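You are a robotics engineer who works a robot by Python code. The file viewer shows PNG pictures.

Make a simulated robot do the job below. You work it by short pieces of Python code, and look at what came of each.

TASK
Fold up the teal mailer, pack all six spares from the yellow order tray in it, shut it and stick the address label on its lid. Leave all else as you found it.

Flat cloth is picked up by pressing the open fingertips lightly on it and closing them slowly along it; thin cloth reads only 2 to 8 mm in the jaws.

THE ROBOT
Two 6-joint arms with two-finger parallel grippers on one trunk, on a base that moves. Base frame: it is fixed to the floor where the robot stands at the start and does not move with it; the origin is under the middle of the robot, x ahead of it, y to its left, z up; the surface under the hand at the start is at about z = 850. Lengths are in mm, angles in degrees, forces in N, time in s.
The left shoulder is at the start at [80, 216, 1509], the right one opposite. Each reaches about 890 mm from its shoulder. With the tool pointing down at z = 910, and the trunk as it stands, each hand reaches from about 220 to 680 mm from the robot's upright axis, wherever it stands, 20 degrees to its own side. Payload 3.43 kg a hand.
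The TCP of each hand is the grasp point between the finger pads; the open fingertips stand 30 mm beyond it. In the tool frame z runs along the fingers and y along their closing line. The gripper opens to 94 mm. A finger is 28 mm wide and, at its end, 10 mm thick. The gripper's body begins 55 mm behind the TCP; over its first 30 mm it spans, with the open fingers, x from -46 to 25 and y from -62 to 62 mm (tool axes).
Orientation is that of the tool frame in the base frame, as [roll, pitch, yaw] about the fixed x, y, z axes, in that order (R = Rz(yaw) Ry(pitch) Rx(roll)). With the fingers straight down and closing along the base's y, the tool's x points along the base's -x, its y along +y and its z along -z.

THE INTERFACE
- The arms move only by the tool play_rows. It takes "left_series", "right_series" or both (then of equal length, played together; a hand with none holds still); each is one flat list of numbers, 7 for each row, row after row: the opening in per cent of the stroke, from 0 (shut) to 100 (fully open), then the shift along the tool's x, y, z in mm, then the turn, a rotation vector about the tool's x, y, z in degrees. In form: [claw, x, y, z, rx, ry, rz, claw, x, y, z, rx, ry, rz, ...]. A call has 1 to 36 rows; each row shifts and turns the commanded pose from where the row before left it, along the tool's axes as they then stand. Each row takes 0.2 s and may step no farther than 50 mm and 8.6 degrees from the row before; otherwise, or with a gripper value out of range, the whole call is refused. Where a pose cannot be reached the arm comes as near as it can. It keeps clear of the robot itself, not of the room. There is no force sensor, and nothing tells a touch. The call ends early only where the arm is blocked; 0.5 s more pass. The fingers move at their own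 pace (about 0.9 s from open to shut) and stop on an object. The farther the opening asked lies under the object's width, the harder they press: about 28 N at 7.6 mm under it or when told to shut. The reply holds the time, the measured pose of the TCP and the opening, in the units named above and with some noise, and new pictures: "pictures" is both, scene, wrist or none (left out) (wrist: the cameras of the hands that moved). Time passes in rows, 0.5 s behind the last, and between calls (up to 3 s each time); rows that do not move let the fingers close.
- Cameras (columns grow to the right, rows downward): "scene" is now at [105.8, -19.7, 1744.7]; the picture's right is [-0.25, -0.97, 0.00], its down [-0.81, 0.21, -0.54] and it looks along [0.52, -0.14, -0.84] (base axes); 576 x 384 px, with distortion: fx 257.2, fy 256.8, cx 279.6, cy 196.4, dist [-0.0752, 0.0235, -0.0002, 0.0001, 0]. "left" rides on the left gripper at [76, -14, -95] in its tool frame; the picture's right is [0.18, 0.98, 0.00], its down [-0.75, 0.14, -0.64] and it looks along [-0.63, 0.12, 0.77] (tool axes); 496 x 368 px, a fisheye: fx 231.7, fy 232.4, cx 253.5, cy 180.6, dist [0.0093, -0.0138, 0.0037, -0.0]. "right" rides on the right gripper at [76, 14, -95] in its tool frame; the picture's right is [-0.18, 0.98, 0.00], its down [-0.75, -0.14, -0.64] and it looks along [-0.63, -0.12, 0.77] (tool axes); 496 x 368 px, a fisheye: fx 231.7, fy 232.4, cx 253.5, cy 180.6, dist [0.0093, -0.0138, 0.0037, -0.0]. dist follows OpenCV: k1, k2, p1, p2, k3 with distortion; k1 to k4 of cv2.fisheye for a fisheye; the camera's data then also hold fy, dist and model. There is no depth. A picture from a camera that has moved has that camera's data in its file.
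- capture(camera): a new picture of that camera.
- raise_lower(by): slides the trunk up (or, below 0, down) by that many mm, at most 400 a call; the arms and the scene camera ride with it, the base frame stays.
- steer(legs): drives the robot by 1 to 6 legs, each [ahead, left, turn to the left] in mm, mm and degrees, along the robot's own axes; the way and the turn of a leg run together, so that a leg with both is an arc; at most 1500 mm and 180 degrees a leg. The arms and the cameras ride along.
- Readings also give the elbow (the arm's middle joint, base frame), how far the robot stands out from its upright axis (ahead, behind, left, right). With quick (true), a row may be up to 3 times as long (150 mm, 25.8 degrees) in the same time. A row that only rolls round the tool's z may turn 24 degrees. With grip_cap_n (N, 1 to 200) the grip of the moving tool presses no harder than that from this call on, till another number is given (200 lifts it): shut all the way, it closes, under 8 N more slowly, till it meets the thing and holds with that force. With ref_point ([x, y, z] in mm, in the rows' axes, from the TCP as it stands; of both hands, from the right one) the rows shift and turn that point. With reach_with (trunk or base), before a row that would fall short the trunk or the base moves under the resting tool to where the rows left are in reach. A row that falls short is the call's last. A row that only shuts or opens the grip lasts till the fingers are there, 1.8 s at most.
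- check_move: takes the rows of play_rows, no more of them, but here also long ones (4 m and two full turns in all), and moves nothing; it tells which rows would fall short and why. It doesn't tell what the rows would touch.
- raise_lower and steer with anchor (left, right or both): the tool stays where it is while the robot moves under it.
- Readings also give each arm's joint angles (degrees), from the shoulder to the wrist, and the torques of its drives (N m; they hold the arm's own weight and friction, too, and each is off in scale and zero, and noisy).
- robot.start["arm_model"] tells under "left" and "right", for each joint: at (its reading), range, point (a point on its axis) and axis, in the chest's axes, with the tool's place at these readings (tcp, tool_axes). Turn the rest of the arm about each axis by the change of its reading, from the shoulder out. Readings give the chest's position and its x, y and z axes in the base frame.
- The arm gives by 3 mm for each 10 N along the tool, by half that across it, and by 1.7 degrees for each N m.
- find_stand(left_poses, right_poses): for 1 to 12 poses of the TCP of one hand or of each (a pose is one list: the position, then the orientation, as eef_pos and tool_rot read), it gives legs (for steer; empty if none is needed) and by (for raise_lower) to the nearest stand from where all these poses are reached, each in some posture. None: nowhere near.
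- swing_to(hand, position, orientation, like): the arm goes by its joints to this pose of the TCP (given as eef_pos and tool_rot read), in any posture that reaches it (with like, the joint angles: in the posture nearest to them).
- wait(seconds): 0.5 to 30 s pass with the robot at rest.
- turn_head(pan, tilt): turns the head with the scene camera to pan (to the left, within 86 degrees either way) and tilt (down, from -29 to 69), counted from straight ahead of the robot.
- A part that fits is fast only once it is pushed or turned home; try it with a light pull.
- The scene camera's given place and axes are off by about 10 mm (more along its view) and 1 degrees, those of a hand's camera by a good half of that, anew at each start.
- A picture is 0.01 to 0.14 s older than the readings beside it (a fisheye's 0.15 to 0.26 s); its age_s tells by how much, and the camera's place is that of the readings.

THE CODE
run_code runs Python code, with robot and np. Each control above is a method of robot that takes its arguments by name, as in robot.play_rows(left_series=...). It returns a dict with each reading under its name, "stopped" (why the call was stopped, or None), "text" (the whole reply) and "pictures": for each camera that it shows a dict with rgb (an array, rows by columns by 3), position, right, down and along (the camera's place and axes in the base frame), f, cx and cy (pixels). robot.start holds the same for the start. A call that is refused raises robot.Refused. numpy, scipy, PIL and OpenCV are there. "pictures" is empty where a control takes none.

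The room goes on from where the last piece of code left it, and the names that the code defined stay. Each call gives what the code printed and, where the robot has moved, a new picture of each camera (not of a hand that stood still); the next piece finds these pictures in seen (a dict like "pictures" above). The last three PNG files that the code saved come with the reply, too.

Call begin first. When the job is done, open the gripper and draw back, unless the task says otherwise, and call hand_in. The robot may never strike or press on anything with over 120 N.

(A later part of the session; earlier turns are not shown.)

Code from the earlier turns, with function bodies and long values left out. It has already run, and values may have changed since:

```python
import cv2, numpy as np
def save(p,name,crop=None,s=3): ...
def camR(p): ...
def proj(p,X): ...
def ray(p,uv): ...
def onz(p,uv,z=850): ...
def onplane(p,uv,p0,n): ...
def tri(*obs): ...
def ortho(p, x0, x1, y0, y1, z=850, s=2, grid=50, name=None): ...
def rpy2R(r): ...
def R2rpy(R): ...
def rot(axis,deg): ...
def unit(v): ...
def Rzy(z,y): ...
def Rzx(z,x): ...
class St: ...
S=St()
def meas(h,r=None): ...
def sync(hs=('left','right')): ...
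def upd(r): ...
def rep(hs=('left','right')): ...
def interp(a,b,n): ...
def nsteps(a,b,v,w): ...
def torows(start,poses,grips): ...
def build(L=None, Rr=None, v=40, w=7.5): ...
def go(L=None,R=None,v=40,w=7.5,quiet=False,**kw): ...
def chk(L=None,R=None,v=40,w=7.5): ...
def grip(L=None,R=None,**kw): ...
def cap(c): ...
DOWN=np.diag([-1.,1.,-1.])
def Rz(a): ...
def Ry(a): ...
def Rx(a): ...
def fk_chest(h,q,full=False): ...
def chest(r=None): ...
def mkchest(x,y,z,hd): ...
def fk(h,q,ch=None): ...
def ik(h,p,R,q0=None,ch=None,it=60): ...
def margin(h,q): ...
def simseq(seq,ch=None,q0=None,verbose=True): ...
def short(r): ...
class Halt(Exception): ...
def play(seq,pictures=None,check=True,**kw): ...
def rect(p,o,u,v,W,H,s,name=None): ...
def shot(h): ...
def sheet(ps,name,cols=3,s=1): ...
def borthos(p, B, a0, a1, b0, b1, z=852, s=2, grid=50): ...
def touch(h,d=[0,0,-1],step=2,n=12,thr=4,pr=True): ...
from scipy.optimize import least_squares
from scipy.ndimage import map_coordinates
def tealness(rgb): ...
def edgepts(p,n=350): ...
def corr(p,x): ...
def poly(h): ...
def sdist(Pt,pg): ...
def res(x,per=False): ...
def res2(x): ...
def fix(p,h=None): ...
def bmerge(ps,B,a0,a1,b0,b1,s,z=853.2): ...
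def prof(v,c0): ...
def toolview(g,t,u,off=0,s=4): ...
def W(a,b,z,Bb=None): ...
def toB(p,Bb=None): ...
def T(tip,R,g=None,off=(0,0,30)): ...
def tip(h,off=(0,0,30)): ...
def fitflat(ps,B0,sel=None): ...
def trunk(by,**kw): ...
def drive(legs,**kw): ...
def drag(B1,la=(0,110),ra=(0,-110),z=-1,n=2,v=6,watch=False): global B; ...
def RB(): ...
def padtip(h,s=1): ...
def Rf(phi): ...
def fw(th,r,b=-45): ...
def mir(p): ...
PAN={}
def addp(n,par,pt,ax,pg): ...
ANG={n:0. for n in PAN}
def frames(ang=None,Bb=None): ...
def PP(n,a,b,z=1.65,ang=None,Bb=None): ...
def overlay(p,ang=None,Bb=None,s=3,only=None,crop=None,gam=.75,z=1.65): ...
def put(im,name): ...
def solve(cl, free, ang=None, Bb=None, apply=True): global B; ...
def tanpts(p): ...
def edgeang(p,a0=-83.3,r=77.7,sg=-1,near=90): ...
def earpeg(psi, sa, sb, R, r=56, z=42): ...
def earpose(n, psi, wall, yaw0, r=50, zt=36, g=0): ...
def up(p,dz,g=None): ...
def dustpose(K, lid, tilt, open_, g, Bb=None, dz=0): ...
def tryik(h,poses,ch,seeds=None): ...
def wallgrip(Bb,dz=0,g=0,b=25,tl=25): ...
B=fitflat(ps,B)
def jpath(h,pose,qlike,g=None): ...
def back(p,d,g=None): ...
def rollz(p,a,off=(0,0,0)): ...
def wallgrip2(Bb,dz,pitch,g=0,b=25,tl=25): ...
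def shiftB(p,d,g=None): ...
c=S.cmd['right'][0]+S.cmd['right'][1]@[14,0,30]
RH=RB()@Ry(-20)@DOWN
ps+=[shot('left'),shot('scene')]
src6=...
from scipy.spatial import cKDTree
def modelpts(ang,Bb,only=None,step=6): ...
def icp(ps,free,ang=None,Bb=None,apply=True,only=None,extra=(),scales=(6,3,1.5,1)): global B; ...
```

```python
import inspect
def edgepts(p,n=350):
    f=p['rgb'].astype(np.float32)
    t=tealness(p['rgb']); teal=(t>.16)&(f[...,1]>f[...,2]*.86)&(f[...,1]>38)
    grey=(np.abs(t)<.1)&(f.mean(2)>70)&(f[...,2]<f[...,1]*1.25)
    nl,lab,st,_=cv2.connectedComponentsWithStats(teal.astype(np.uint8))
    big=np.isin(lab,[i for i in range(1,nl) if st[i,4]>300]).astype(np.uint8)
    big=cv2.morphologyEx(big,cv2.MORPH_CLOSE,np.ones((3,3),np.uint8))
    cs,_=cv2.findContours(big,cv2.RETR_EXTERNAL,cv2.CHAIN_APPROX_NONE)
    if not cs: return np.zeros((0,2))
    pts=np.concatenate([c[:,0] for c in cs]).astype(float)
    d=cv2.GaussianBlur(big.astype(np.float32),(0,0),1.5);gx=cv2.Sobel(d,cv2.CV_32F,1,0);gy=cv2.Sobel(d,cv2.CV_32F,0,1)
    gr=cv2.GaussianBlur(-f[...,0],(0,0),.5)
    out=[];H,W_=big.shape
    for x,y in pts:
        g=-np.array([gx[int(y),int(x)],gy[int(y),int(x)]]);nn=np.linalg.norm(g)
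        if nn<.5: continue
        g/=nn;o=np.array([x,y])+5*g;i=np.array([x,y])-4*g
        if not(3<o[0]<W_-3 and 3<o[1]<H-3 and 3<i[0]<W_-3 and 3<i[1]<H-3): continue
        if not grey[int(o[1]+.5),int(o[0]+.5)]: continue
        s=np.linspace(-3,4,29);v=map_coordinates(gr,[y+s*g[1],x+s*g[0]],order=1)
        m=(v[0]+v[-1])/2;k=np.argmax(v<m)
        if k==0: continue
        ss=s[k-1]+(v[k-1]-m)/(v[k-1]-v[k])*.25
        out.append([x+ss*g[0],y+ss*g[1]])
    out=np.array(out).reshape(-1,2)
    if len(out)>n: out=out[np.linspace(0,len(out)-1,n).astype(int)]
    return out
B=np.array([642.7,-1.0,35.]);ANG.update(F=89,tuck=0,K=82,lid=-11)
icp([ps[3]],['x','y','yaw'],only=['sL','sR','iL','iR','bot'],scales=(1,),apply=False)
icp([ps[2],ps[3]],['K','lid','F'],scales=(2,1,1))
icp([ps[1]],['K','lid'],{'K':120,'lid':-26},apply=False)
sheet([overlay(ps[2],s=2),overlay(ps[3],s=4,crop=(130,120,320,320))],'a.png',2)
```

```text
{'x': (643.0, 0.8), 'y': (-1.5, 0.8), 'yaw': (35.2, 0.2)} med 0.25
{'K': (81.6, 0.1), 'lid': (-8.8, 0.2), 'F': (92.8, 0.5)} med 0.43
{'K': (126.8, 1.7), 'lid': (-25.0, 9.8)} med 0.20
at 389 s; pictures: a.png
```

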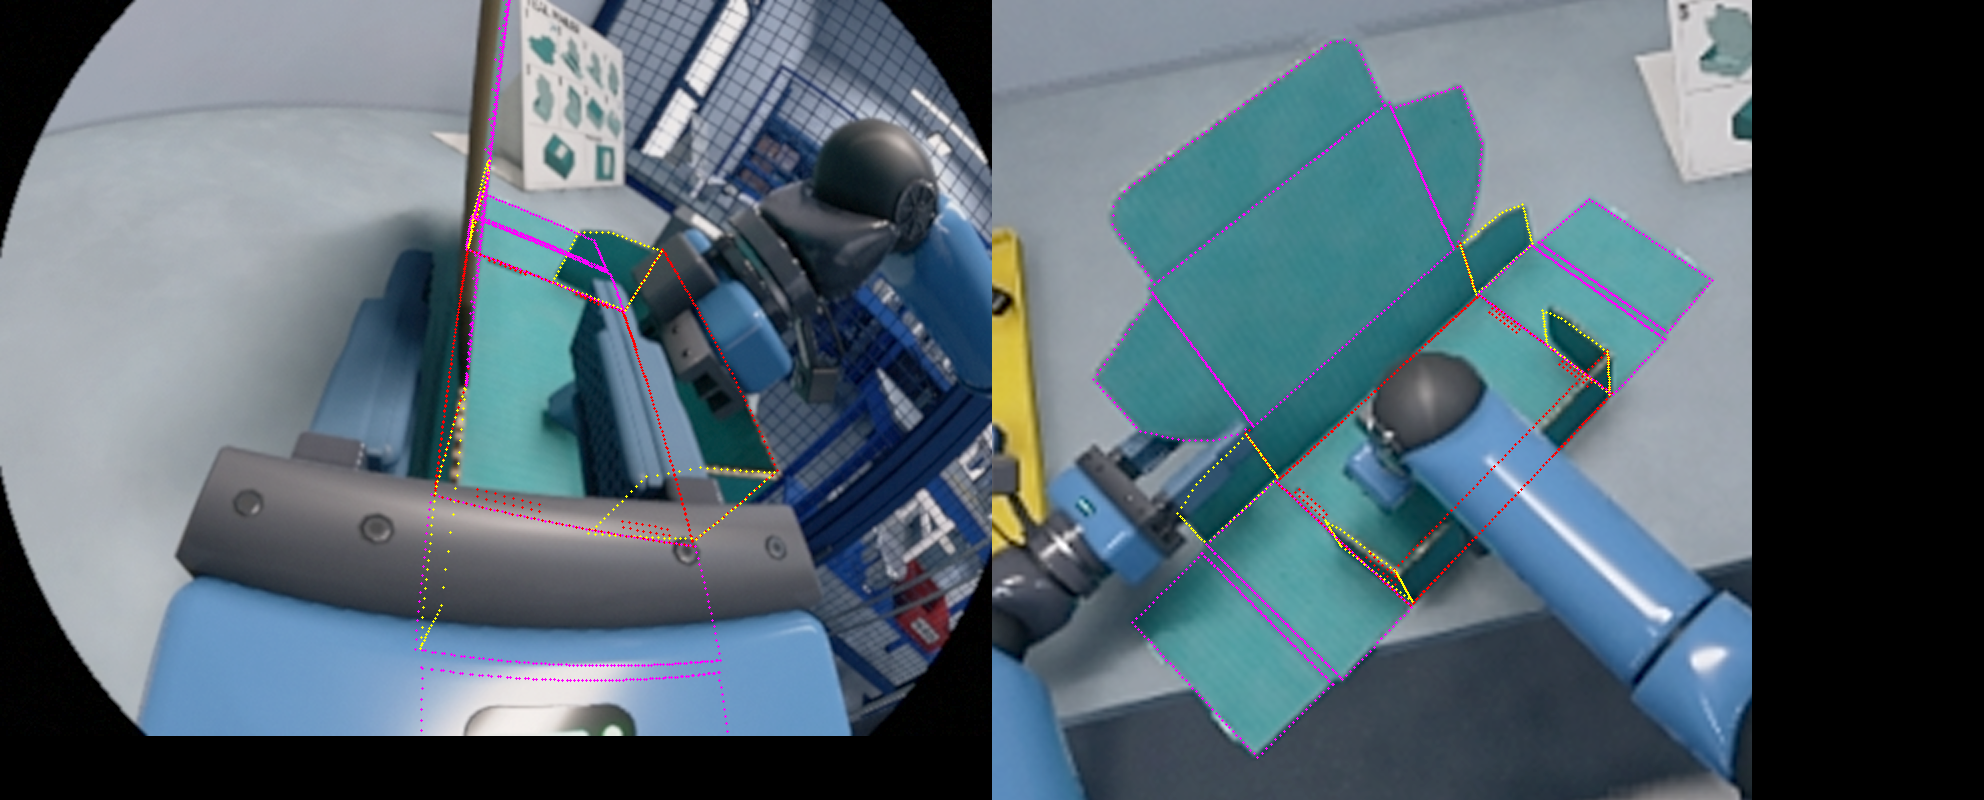

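```python
def overK(kmax):
    go(L=dustpose(ANG['K'],ANG['lid'],0,0,50),v=6,quiet=True);grip(L=0,quiet=True)
    go(L=[dustpose(k,min(-10,90-k),0,0,0) for k in (95,105,115,125,kmax)],v=6,w=4);print(S.last['left_joint torques'])
    pm=shot('scene')
    go(L=[dustpose(k,l,0,0,0) for k,l in ((118,-30),(108,-24),(98,-18),(89,-14))],v=8,w=4,quiet=True)
    grip(L=50,quiet=True)
    ps=[shot('left'),shot('scene')]
    icp(ps,['K','lid'],{'K':88,'lid':-13},scales=(3,2,1))
    sheet([overlay(ps[0],s=2),overlay(ps[1],s=4,crop=(130,120,320,320))],'a.png',2)
overK(133)
```

```text
left p [580.2 146.8 948. ] z [0.58, -0.82, 0.0] y [-0.82, -0.58, -0.02] err [3.5 1.1 0.6] ang 1.3 w 6.4 q [20, -6, 0, 76, 95, -76, 68]
[-1.75, 1.34, 0.22, 2.64, -0.76, -0.79, 0.32]
{'K': (86.3, 0.1), 'lid': (-10.6, 0.2)} med 0.41
at 400 s; pictures: scene, a.png
```

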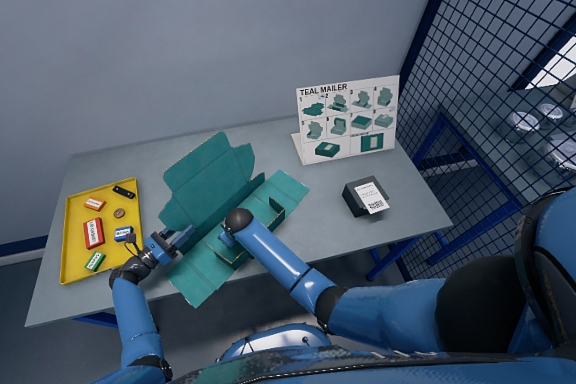

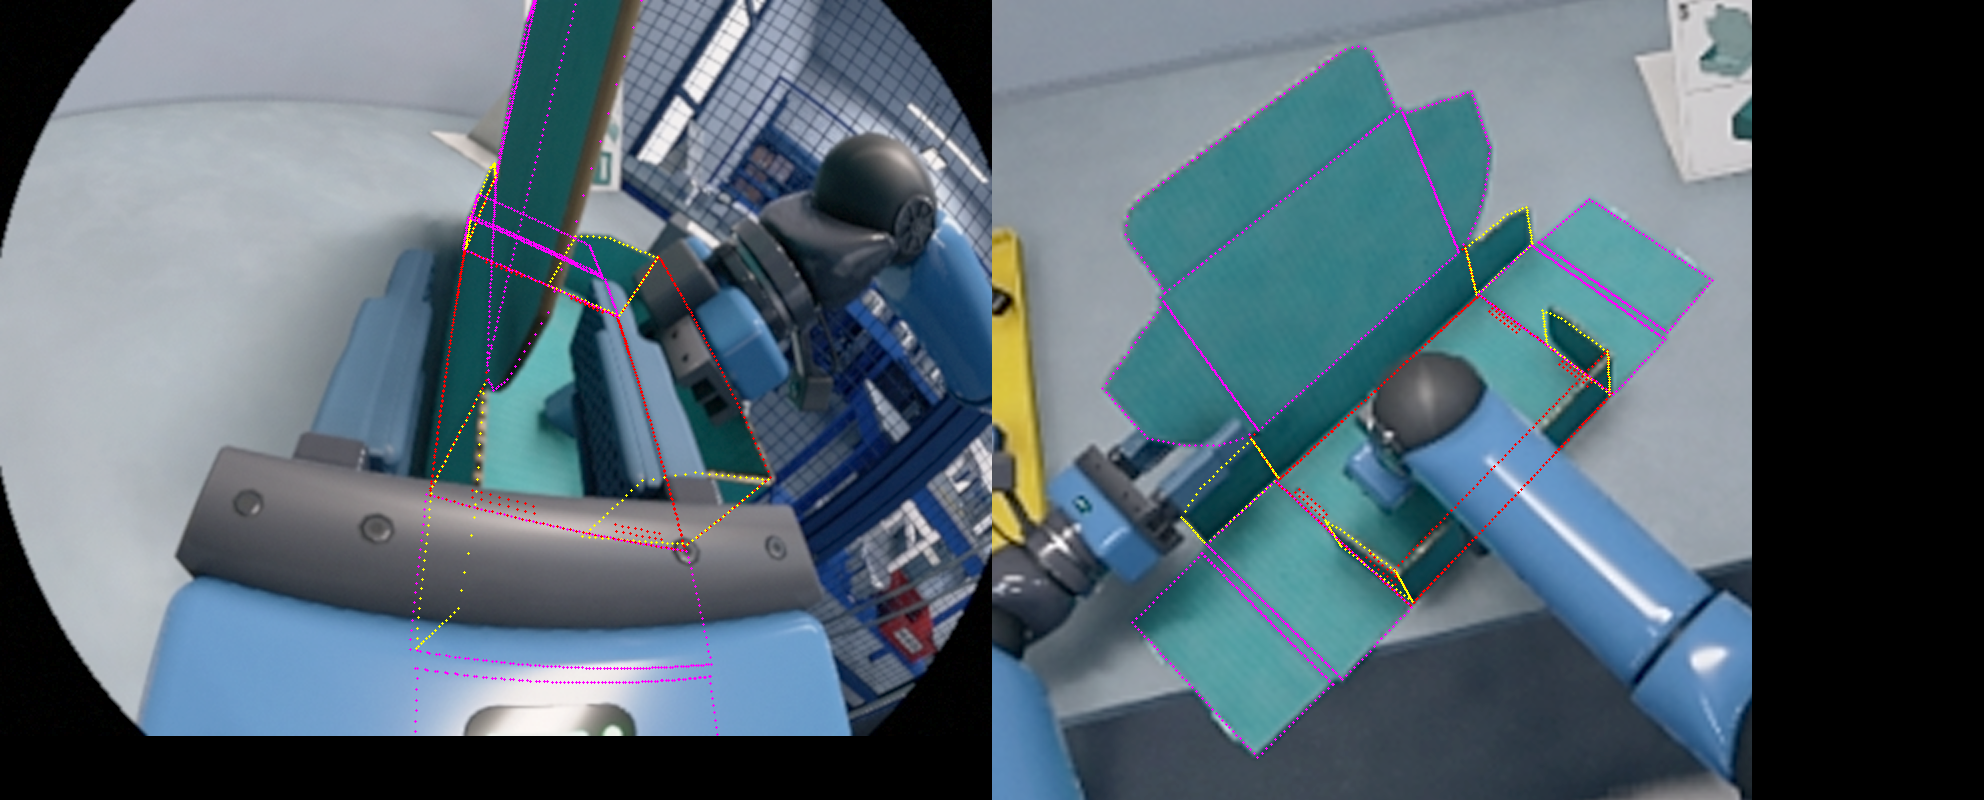

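```python
overK(135.5)
```

```text
left p [576.7 145.7 945.4] z [0.58, -0.82, 0.0] y [-0.82, -0.58, -0.02] err [2.  1.4 0.4] ang 1.0 w 6.5 q [20, -7, 0, 76, 95, -76, 68]
[-1.89, 0.59, 0.41, 3.14, -0.23, -1.33, 0.32]
{'K': (87.3, 0.1), 'lid': (-10.3, 0.2)} med 1.06
at 410 s; pictures: scene, a.png
```

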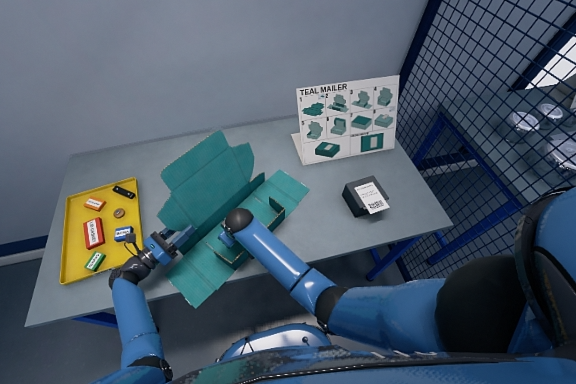

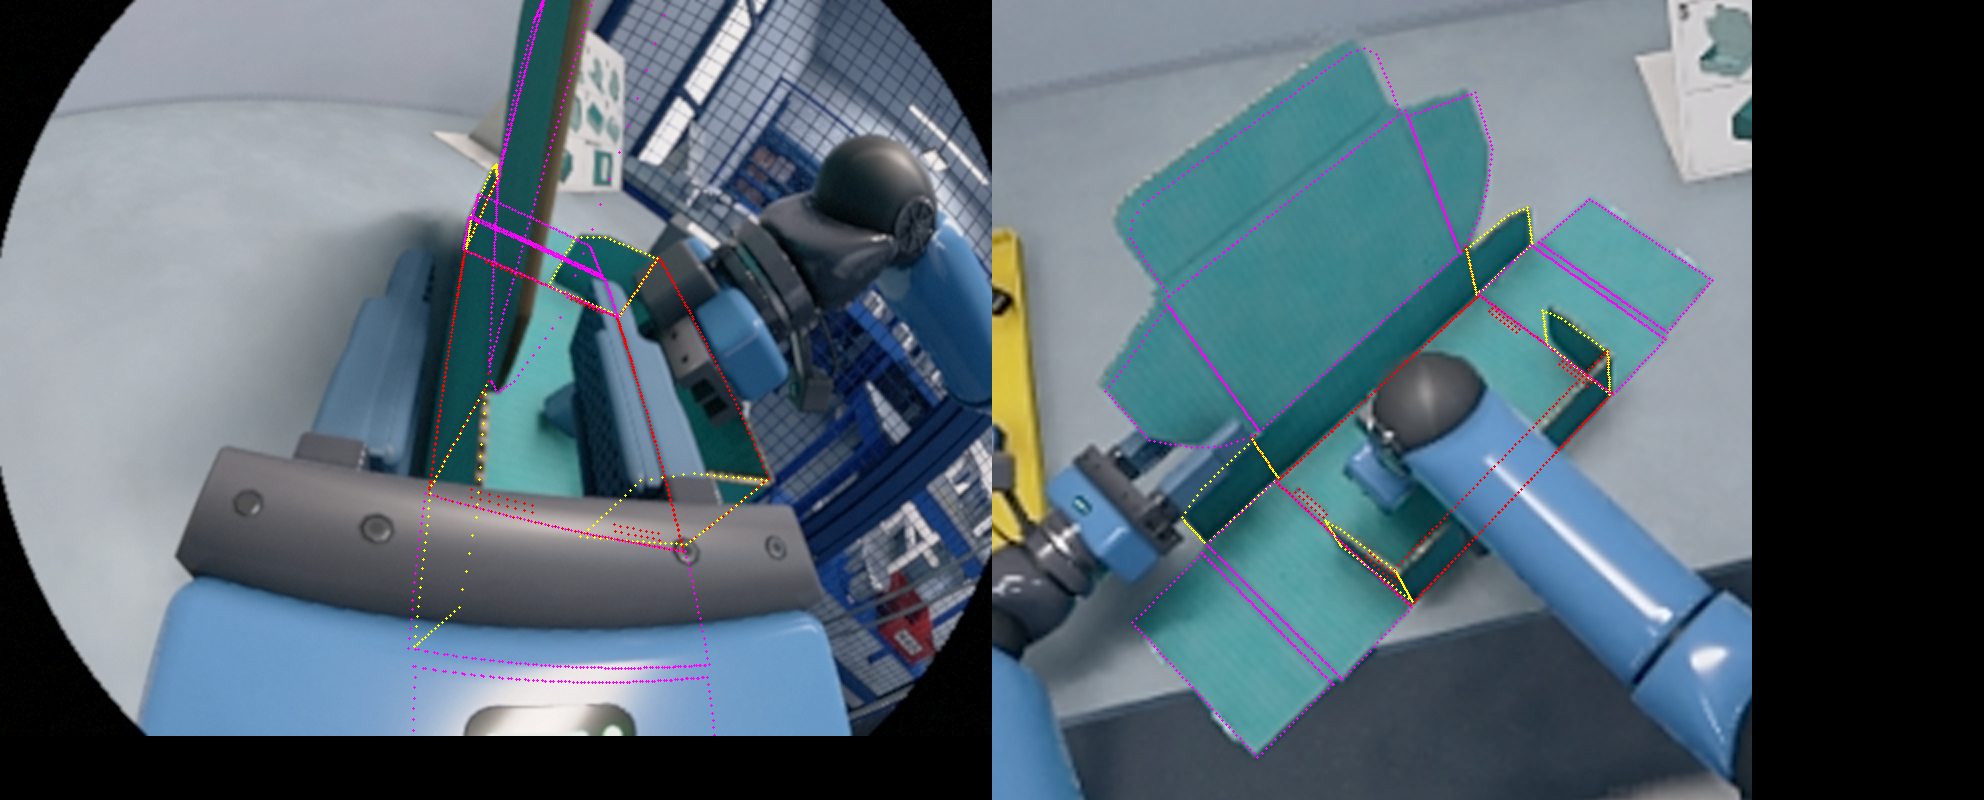

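```python
ANG.update(K=87.3,lid=-14,F=90)
def kear(n,psi,wall=87,g=0,r=52,zt=44,tl=30):
    sb=1 if n[2]=='L' else -1
    R0,t0=frames({'K':90,n:0})[n]; R1,t1=frames({'K':wall,n:psi})[n]
    Rt=RB()@Rx(-sb*tl)@Rz(-sb*90)@DOWN
    return T(R1@np.array([83.3+zt,sb*(125.2+r),1.65])+t1,R1@R0.T@Rt,g)
e0=kear('keL',0,g=42);print(e0[1].round(2))
sc,qs=tryik('left',[back(e0,55)]+[kear('keL',t) for t in range(0,130,25)],chest());print(sc,np.round(qs))
go(L=back((*S.cmd['left'],50),85),quiet=True)
go(R=[T(W(5,50,20),RH,0),T(W(5,-66,20),RH,0)],quiet=True)
go(R=T(W(5,-66,0),RH,0),v=4)
```

```text
[[-0.5  0.8  0.2]
 [ 0.7  0.6 -0.4]
 [-0.5 -0.1 -0.9]]
(7, np.float64(14.997453102804542)) [[  17.    1.    0.  105.   30.  -98.  -65.]
 [  12.    1.    0.   96.   29.  -88.  -65.]
 [   4.   -8.    0.  106.   18.  -77.  -35.]
 [  -9.  -11.    0.  110.   -0.  -71.    4.]
 [ -22.   -6.    0.  106.  -17.  -79.   42.]
 [ -28.    4.    0.   95.  -26.  -91.   71.]
 [ -29.   16.    0.   79.  -27. -100.   95.]]
right p [679.  -58.2 885.1] z [0.28, 0.2, -0.94] y [-0.57, 0.82, -0.0] err [ 2.8 -0.1  6.9] ang 0.3 w 0.0 q [-15, 13, 0, 77, 7, -72, -21]
at 414 s; pictures: scene, right, left
```

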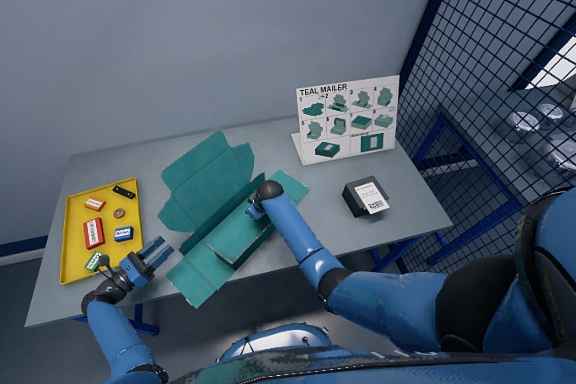

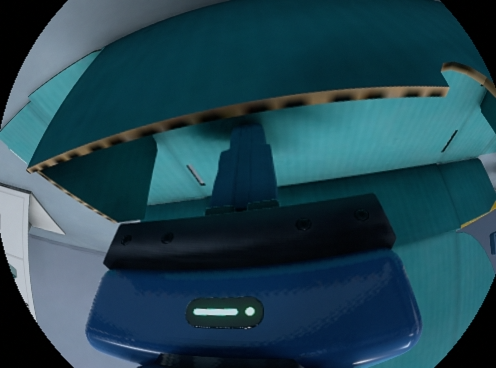

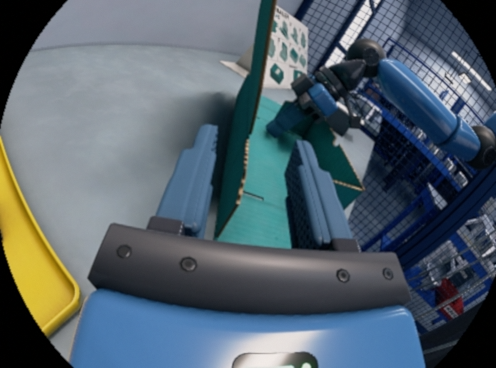

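```python
go(L=shiftB((*S.cmd['left'],42),[0,30,10]),quiet=True)
pre=shiftB(back(e0,55),[0,35,0])
path=jpath('left',pre,[17,1,0,105,30,-98,-65])
print(np.array([toB(p+R@[0,0,30]) for p,R,g in path])[::3].T)
print(np.array([toB(p+R@[85,0,-100]) for p,R,g in path])[::3].T)
```

```text
q1 [  21.8   -0.6    0.   107.1   30.3 -100.6  -69. ] tip range [573.6 219.  935.2] [580.7 247.2 974. ]
[[ 91.5  83.   76.4  72.1  70.2  70.8  73.8  78.8  85.6]
 [238.9 229.  222.7 219.7 219.4 221.5 225.5 230.9 237.4]
 [124.  114.7 105.7  97.7  91.3  86.9  85.2  86.4  90.9]]
[[106.1  74.2  44.7  22.5  11.5  13.3  27.6  51.7  81.4]
 [365.4 345.7 333.8 330.8 336.  346.8 359.9 371.4 377.8]
 [212.9 216.9 209.6 194.3 175.5 158.5 147.7 146.7 157.2]]
at 415 s; pictures: scene, left
```

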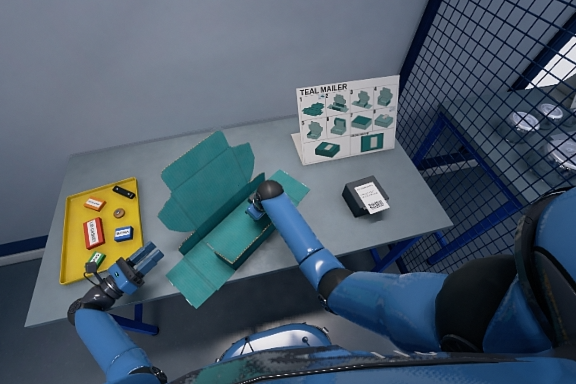

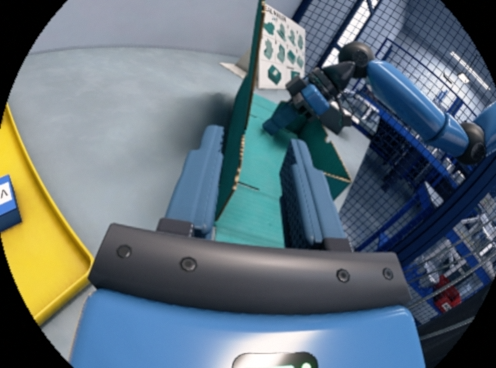

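```python
go(L=path,quiet=True)
go(L=[back(e0,45),e0],v=10)
p0=shot('left')
grip(L=0)
go(L=[kear('keL',t) for t in range(5,126,5)],v=12,w=5)
p1=shot('left')
go(L=[kear('keL',t) for t in (115,105,95,87)],v=12,w=5,quiet=True)
grip(L=42,quiet=True)
p2=shot('left')
sheet([overlay(p0,s=1.6),overlay(p1,{'keL':125},s=1.6),overlay(p2,{'keL':87},s=1.6)],'b.png',2)
```

```text
left p [605.8 206.5 920.3] z [0.25, -0.44, -0.86] y [0.82, 0.57, -0.05] err [ 2.1  0.2 -1.2] ang 0.1 w 39.4 q [12, 2, 0, 96, 29, -88, -66]
left p [604.9 208.8 922. ] z [0.25, -0.43, -0.86] y [0.82, 0.57, -0.05] err [1.2 2.5 0.5] ang 0.3 w 2.4 q [12, 2, 0, 96, 29, -88, -66]
left p [622.3  87.7 926.9] z [0.14, 0.44, -0.89] y [-0.93, 0.36, 0.02] err [ 3.  -0.8  2.5] ang 0.9 w 1.7 q [-29, 16, 0, 80, -28, -100, 94]
at 439 s; pictures: scene, left, b.png
```

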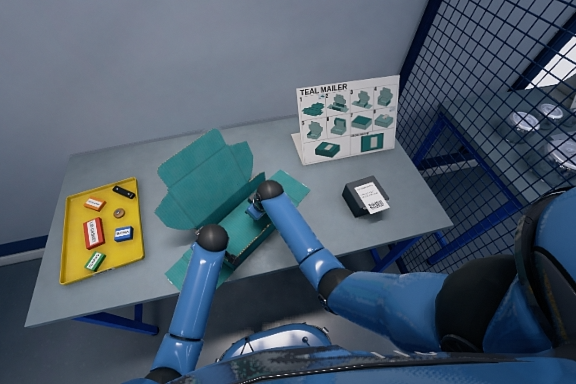

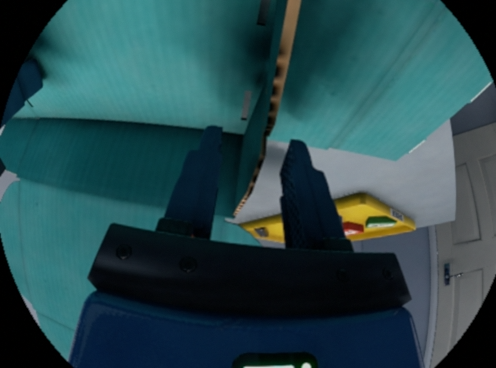

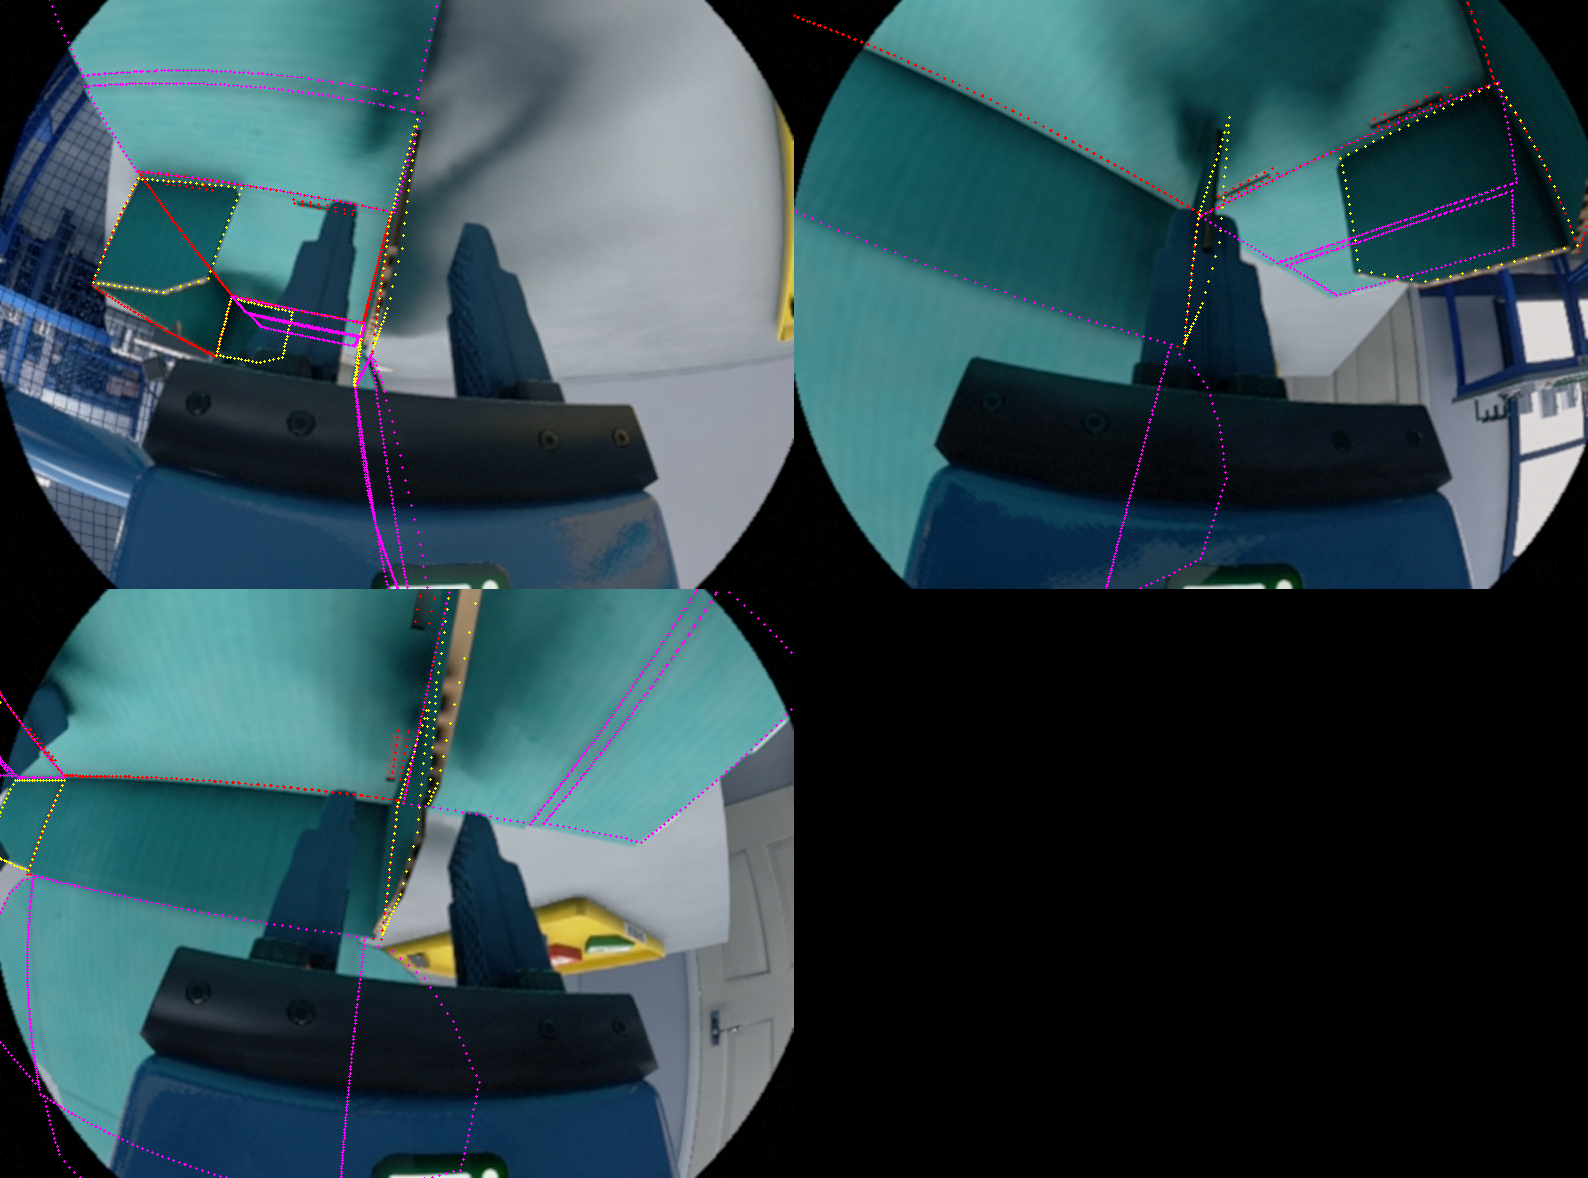

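```python
ANG.update(keL=88)
e=kear('keL',87,g=42)
go(L=[back(e,55)],R=[T(W(-5,-66,100),RH,0)],v=20,quiet=True)
go(L=([520,300,1000],Ry(-20)@DOWN,100),R=T(W(-50,-50,115),RB()@Ry(-15)@Rx(10)@Rz(45)@DOWN,45),quiet=True)
ps=[shot('left'),shot('right'),shot('scene')]
icp(ps,['x','y','yaw','K','lid','F','keL','feL','feR'],{'lid':-18},scales=(3,2,1))
sheet([overlay(ps[0],s=1.6),overlay(ps[1],s=1.6)],'a.png',2);put(overlay(ps[2],s=4,crop=(130,110,330,320)),'b.png')
```

```text
{'x': (644.4, 0.2), 'y': (-0.9, 0.1), 'yaw': (33.8, 0.0), 'K': (88.7, 0.3), 'lid': (-23.1, 0.4), 'F': (87.0, 0.2), 'keL': (89.3, 2.9), 'feL': (85.8, 2.4), 'feR': (84.7, 0.3)} med 0.36
at 445 s; pictures: scene, right, left, a.png, b.png
```

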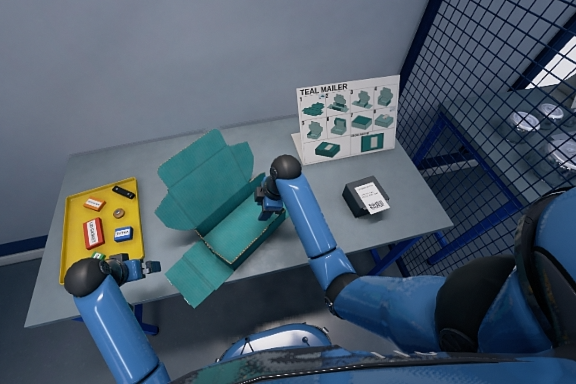

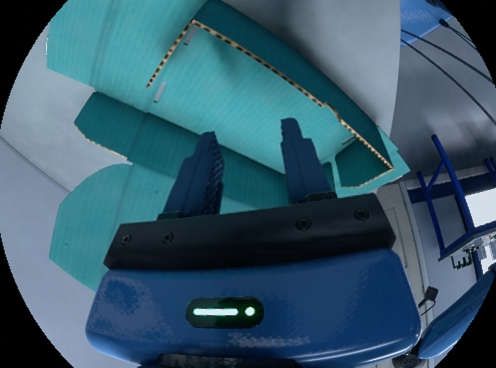

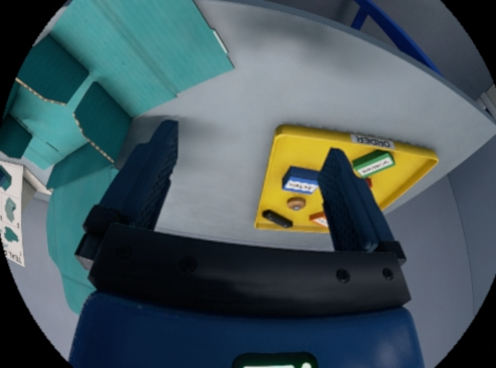

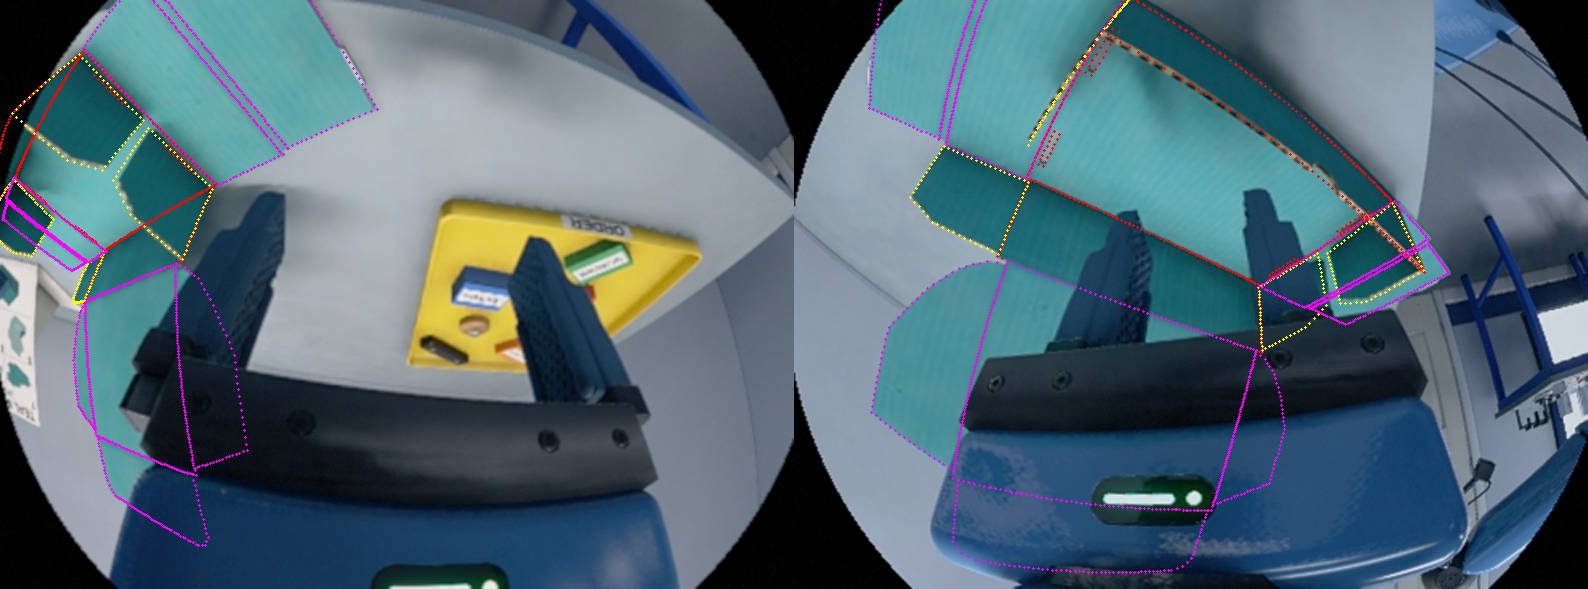

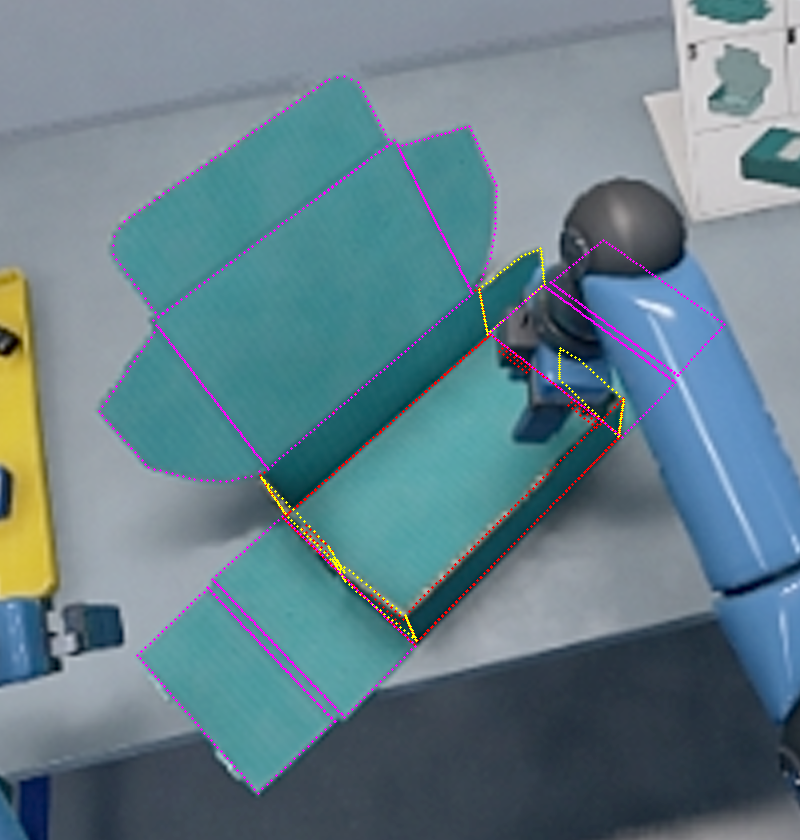

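```python
B0=B.copy();Bt=np.array([615,25,-35.])
kw=dict(b=-25,tl=20)
way=[B0+(Bt-B0)*k/10+np.array([0,-8*np.sin(np.pi*k/10),0]) for k in range(1,11)]
go(R=[back(wallgrip(B0,0,45,**kw),62),wallgrip(B0,0,45,**kw)],v=20,quiet=True);grip(R=0)
go(R=[wallgrip(b,1,**kw) for b in way],v=12,w=4)
go(R=wallgrip(Bt,0,**kw),quiet=True);grip(R=45,quiet=True);B=Bt.copy()
go(R=[back(wallgrip(Bt,0,45,**kw),62),([520,-130,1000],Rz(-20)@Ry(-15)@DOWN,100)],quiet=True)
ps=[shot('left'),shot('right'),shot('scene')]
icp(ps,['x','y','yaw','K','lid','F','keL','feL','feR'],scales=(3,2,1))
sheet([overlay(ps[0],s=1.6),overlay(ps[1],s=1.6)],'a.png',2);put(overlay(ps[2],s=4,crop=(160,110,360,320)),'b.png')
```

```text
right small margin 0.9 [  -7.7   15.8    0.    90.7   19.7 -114.1 -108.9]
right p [599.4 -75.8 917.5] z [-0.19, 0.29, -0.94] y [-0.83, -0.56, -0.0] err [ 4.7  0.7 -0.7] ang 0.2 w 7.2 q [-10, 14, 0, 82, 19, -104, -110]
right p [527.4  42.5 916.7] z [0.2, 0.28, -0.94] y [-0.82, 0.57, -0.0] err [ 0.9 -1.4 -2.5] ang 0.2 w 7.2 q [-35, -1, 0, 101, 7, -81, -20]
{'x': (618.8, 0.1), 'y': (24.7, 0.1), 'yaw': (-34.8, 0.0), 'K': (90.7, 0.2), 'lid': (-23.1, 0.3), 'F': (87.7, 0.2), 'keL': (84.7, 0.8), 'feL': (86.1, 0.5), 'feR': (83.3, 0.4)} med 0.34
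at 458 s; pictures: scene, right, a.png, b.png
```

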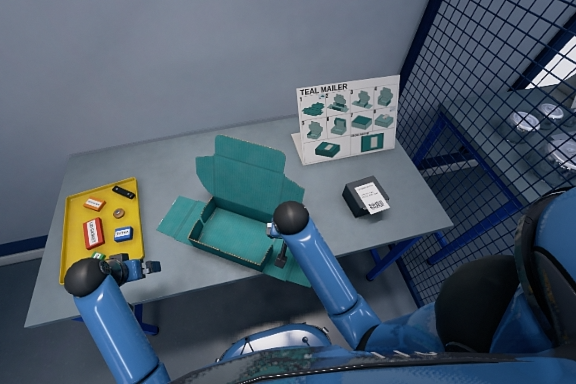

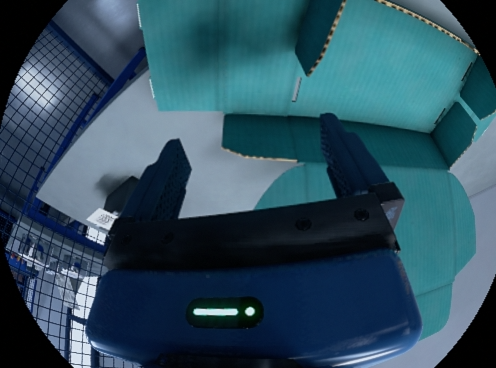

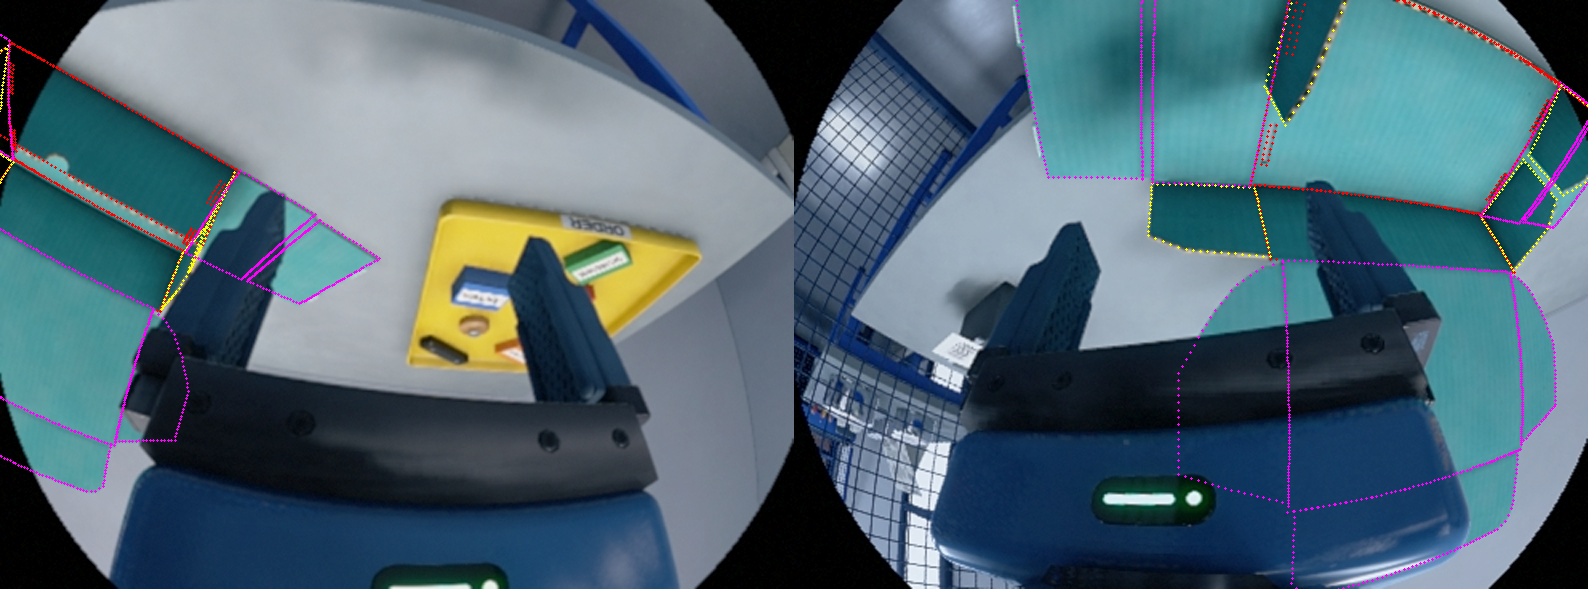

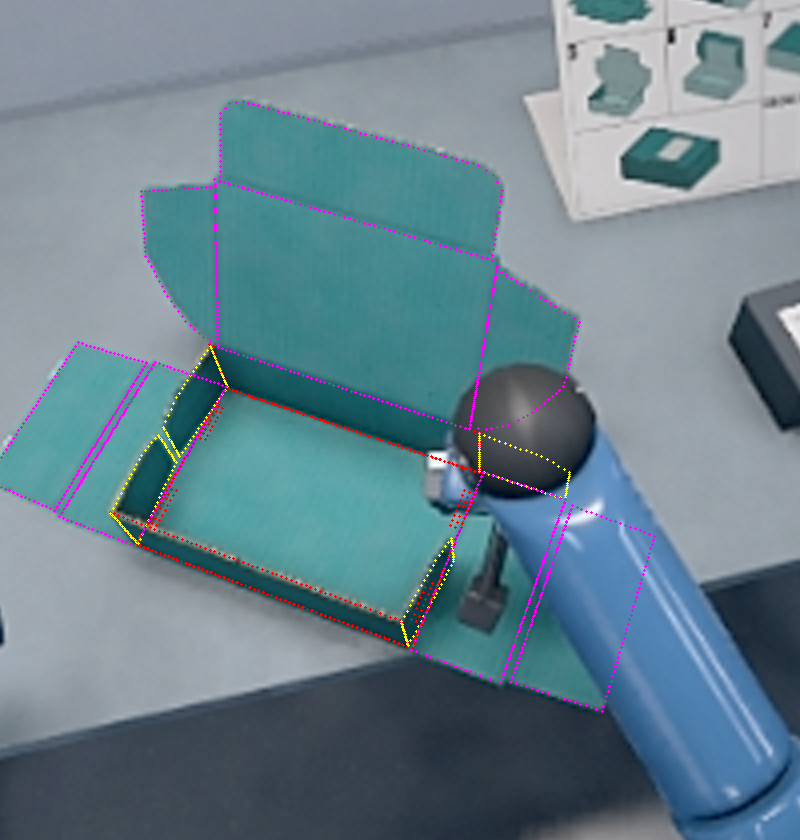

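```python
RH=RB()@Ry(-20)@DOWN
e0=kear('keR',0,wall=88,g=42)
go(L=[T(W(-20,66,125),RH,0),T(W(0,66,80),RH,0),T(W(5,66,20),RH,0)],R=[shiftB(back(e0,65),[-15,-25,0]),back(e0,50)],quiet=True)
go(L=T(W(5,66,0),RH,0),R=e0,v=8)
p0=shot('right')
grip(R=0)
go(R=[kear('keR',t,88) for t in range(5,126,5)]+[kear('keR',127,88)],v=12,w=5)
go(R=[kear('keR',t,88) for t in (115,105,95,87)],v=12,w=5,quiet=True)
grip(R=42,quiet=True)
p2=shot('right')
sheet([overlay(p0,s=1.6),overlay(p2,{'keR':87},s=1.6)],'b.png',2)
```

```text
left p [654.8  83.3 886.7] z [0.29, -0.19, -0.94] y [0.57, 0.82, 0.01] err [2.6 1.4 8.5] ang 0.6 w 0.0 q [-13, 9, 0, 84, 7, -74, -22]
right p [ 580.5 -181.8  921.4] z [0.26, 0.43, -0.87] y [-0.82, 0.57, 0.03] err [ 1.1  0.2 -0.2] ang 0.3 w 39.6 q [10, -4, 0, 102, 28, -86, -63]
right p [ 580.4 -183.2  922.2] z [0.26, 0.43, -0.87] y [-0.82, 0.57, 0.03] err [ 1.  -1.2  0.6] ang 0.2 w 1.8 q [10, -4, 0, 102, 28, -87, -63]
right p [596.9 -62.8 924.8] z [0.14, -0.46, -0.88] y [0.94, 0.33, -0.02] err [0.1 0.6 1.3] ang 1.1 w 1.9 q [-34, 14, 0, 81, -28, -103, 100]
at 475 s; pictures: scene, right, left, b.png
```

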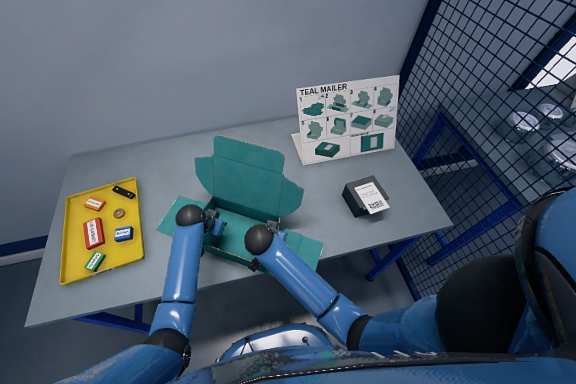

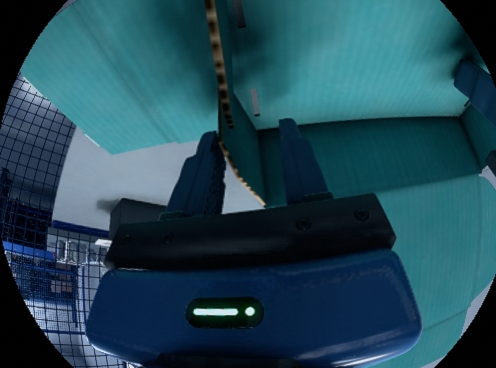

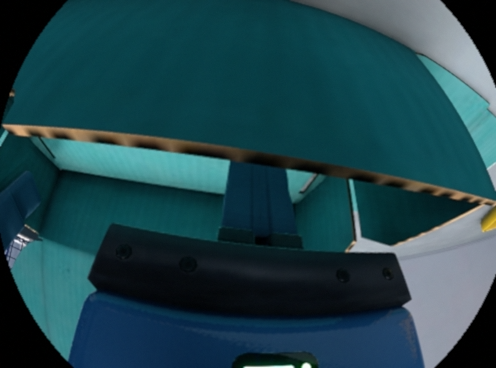

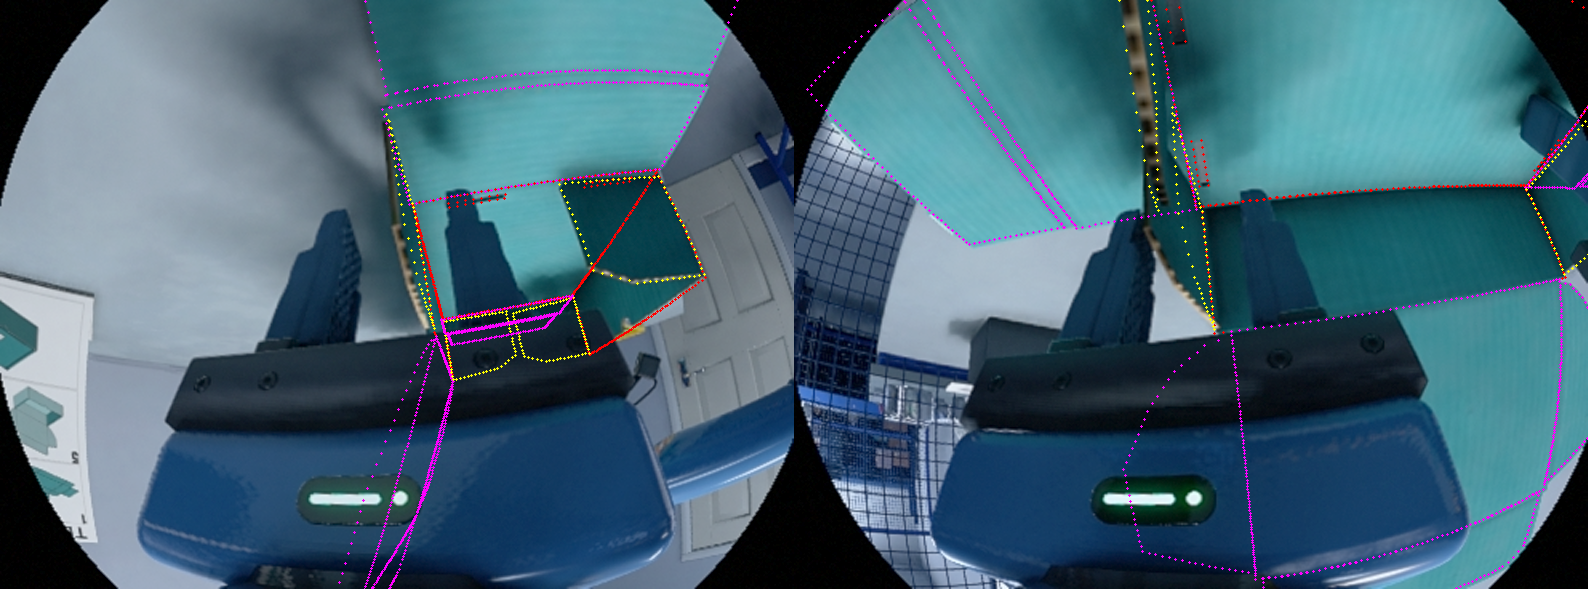

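```python
grip(R=0,quiet=True)
go(R=[kear('keR',t,88) for t in list(range(90,131,5))+[133]],v=12,w=5)
go(R=[kear('keR',t,88) for t in (120,110,100,87)],v=12,w=5,quiet=True)
grip(R=42,quiet=True)
go(R=back(kear('keR',87,88,g=42),55),quiet=True)
go(R=T(W(-20,-170,125),RB()@Ry(-15)@Rx(10)@DOWN,100),quiet=True)
ps=[shot('right'),shot('scene')]
icp(ps,['x','y','yaw','K','lid','F','keR','feR'],{'keR':86},scales=(3,2,1))
put(overlay(ps[0],s=2.5),'a.png')
```

```text
right p [598.5 -64.1 925.5] z [0.12, -0.45, -0.88] y [0.96, 0.28, -0.01] err [-5.1 -2.6  2.2] ang 4.1 w 1.7 q [-33, 15, 0, 80, -27, -103, 102]
{'x': (619.1, 0.3), 'y': (24.3, 0.2), 'yaw': (-34.6, 0.1), 'K': (91.3, 0.3), 'lid': (-21.6, 0.4), 'F': (88.4, 0.2), 'keR': (86.9, 0.3), 'feR': (83.3, 10.0)} med 0.26
at 484 s; pictures: scene, right, a.png
```

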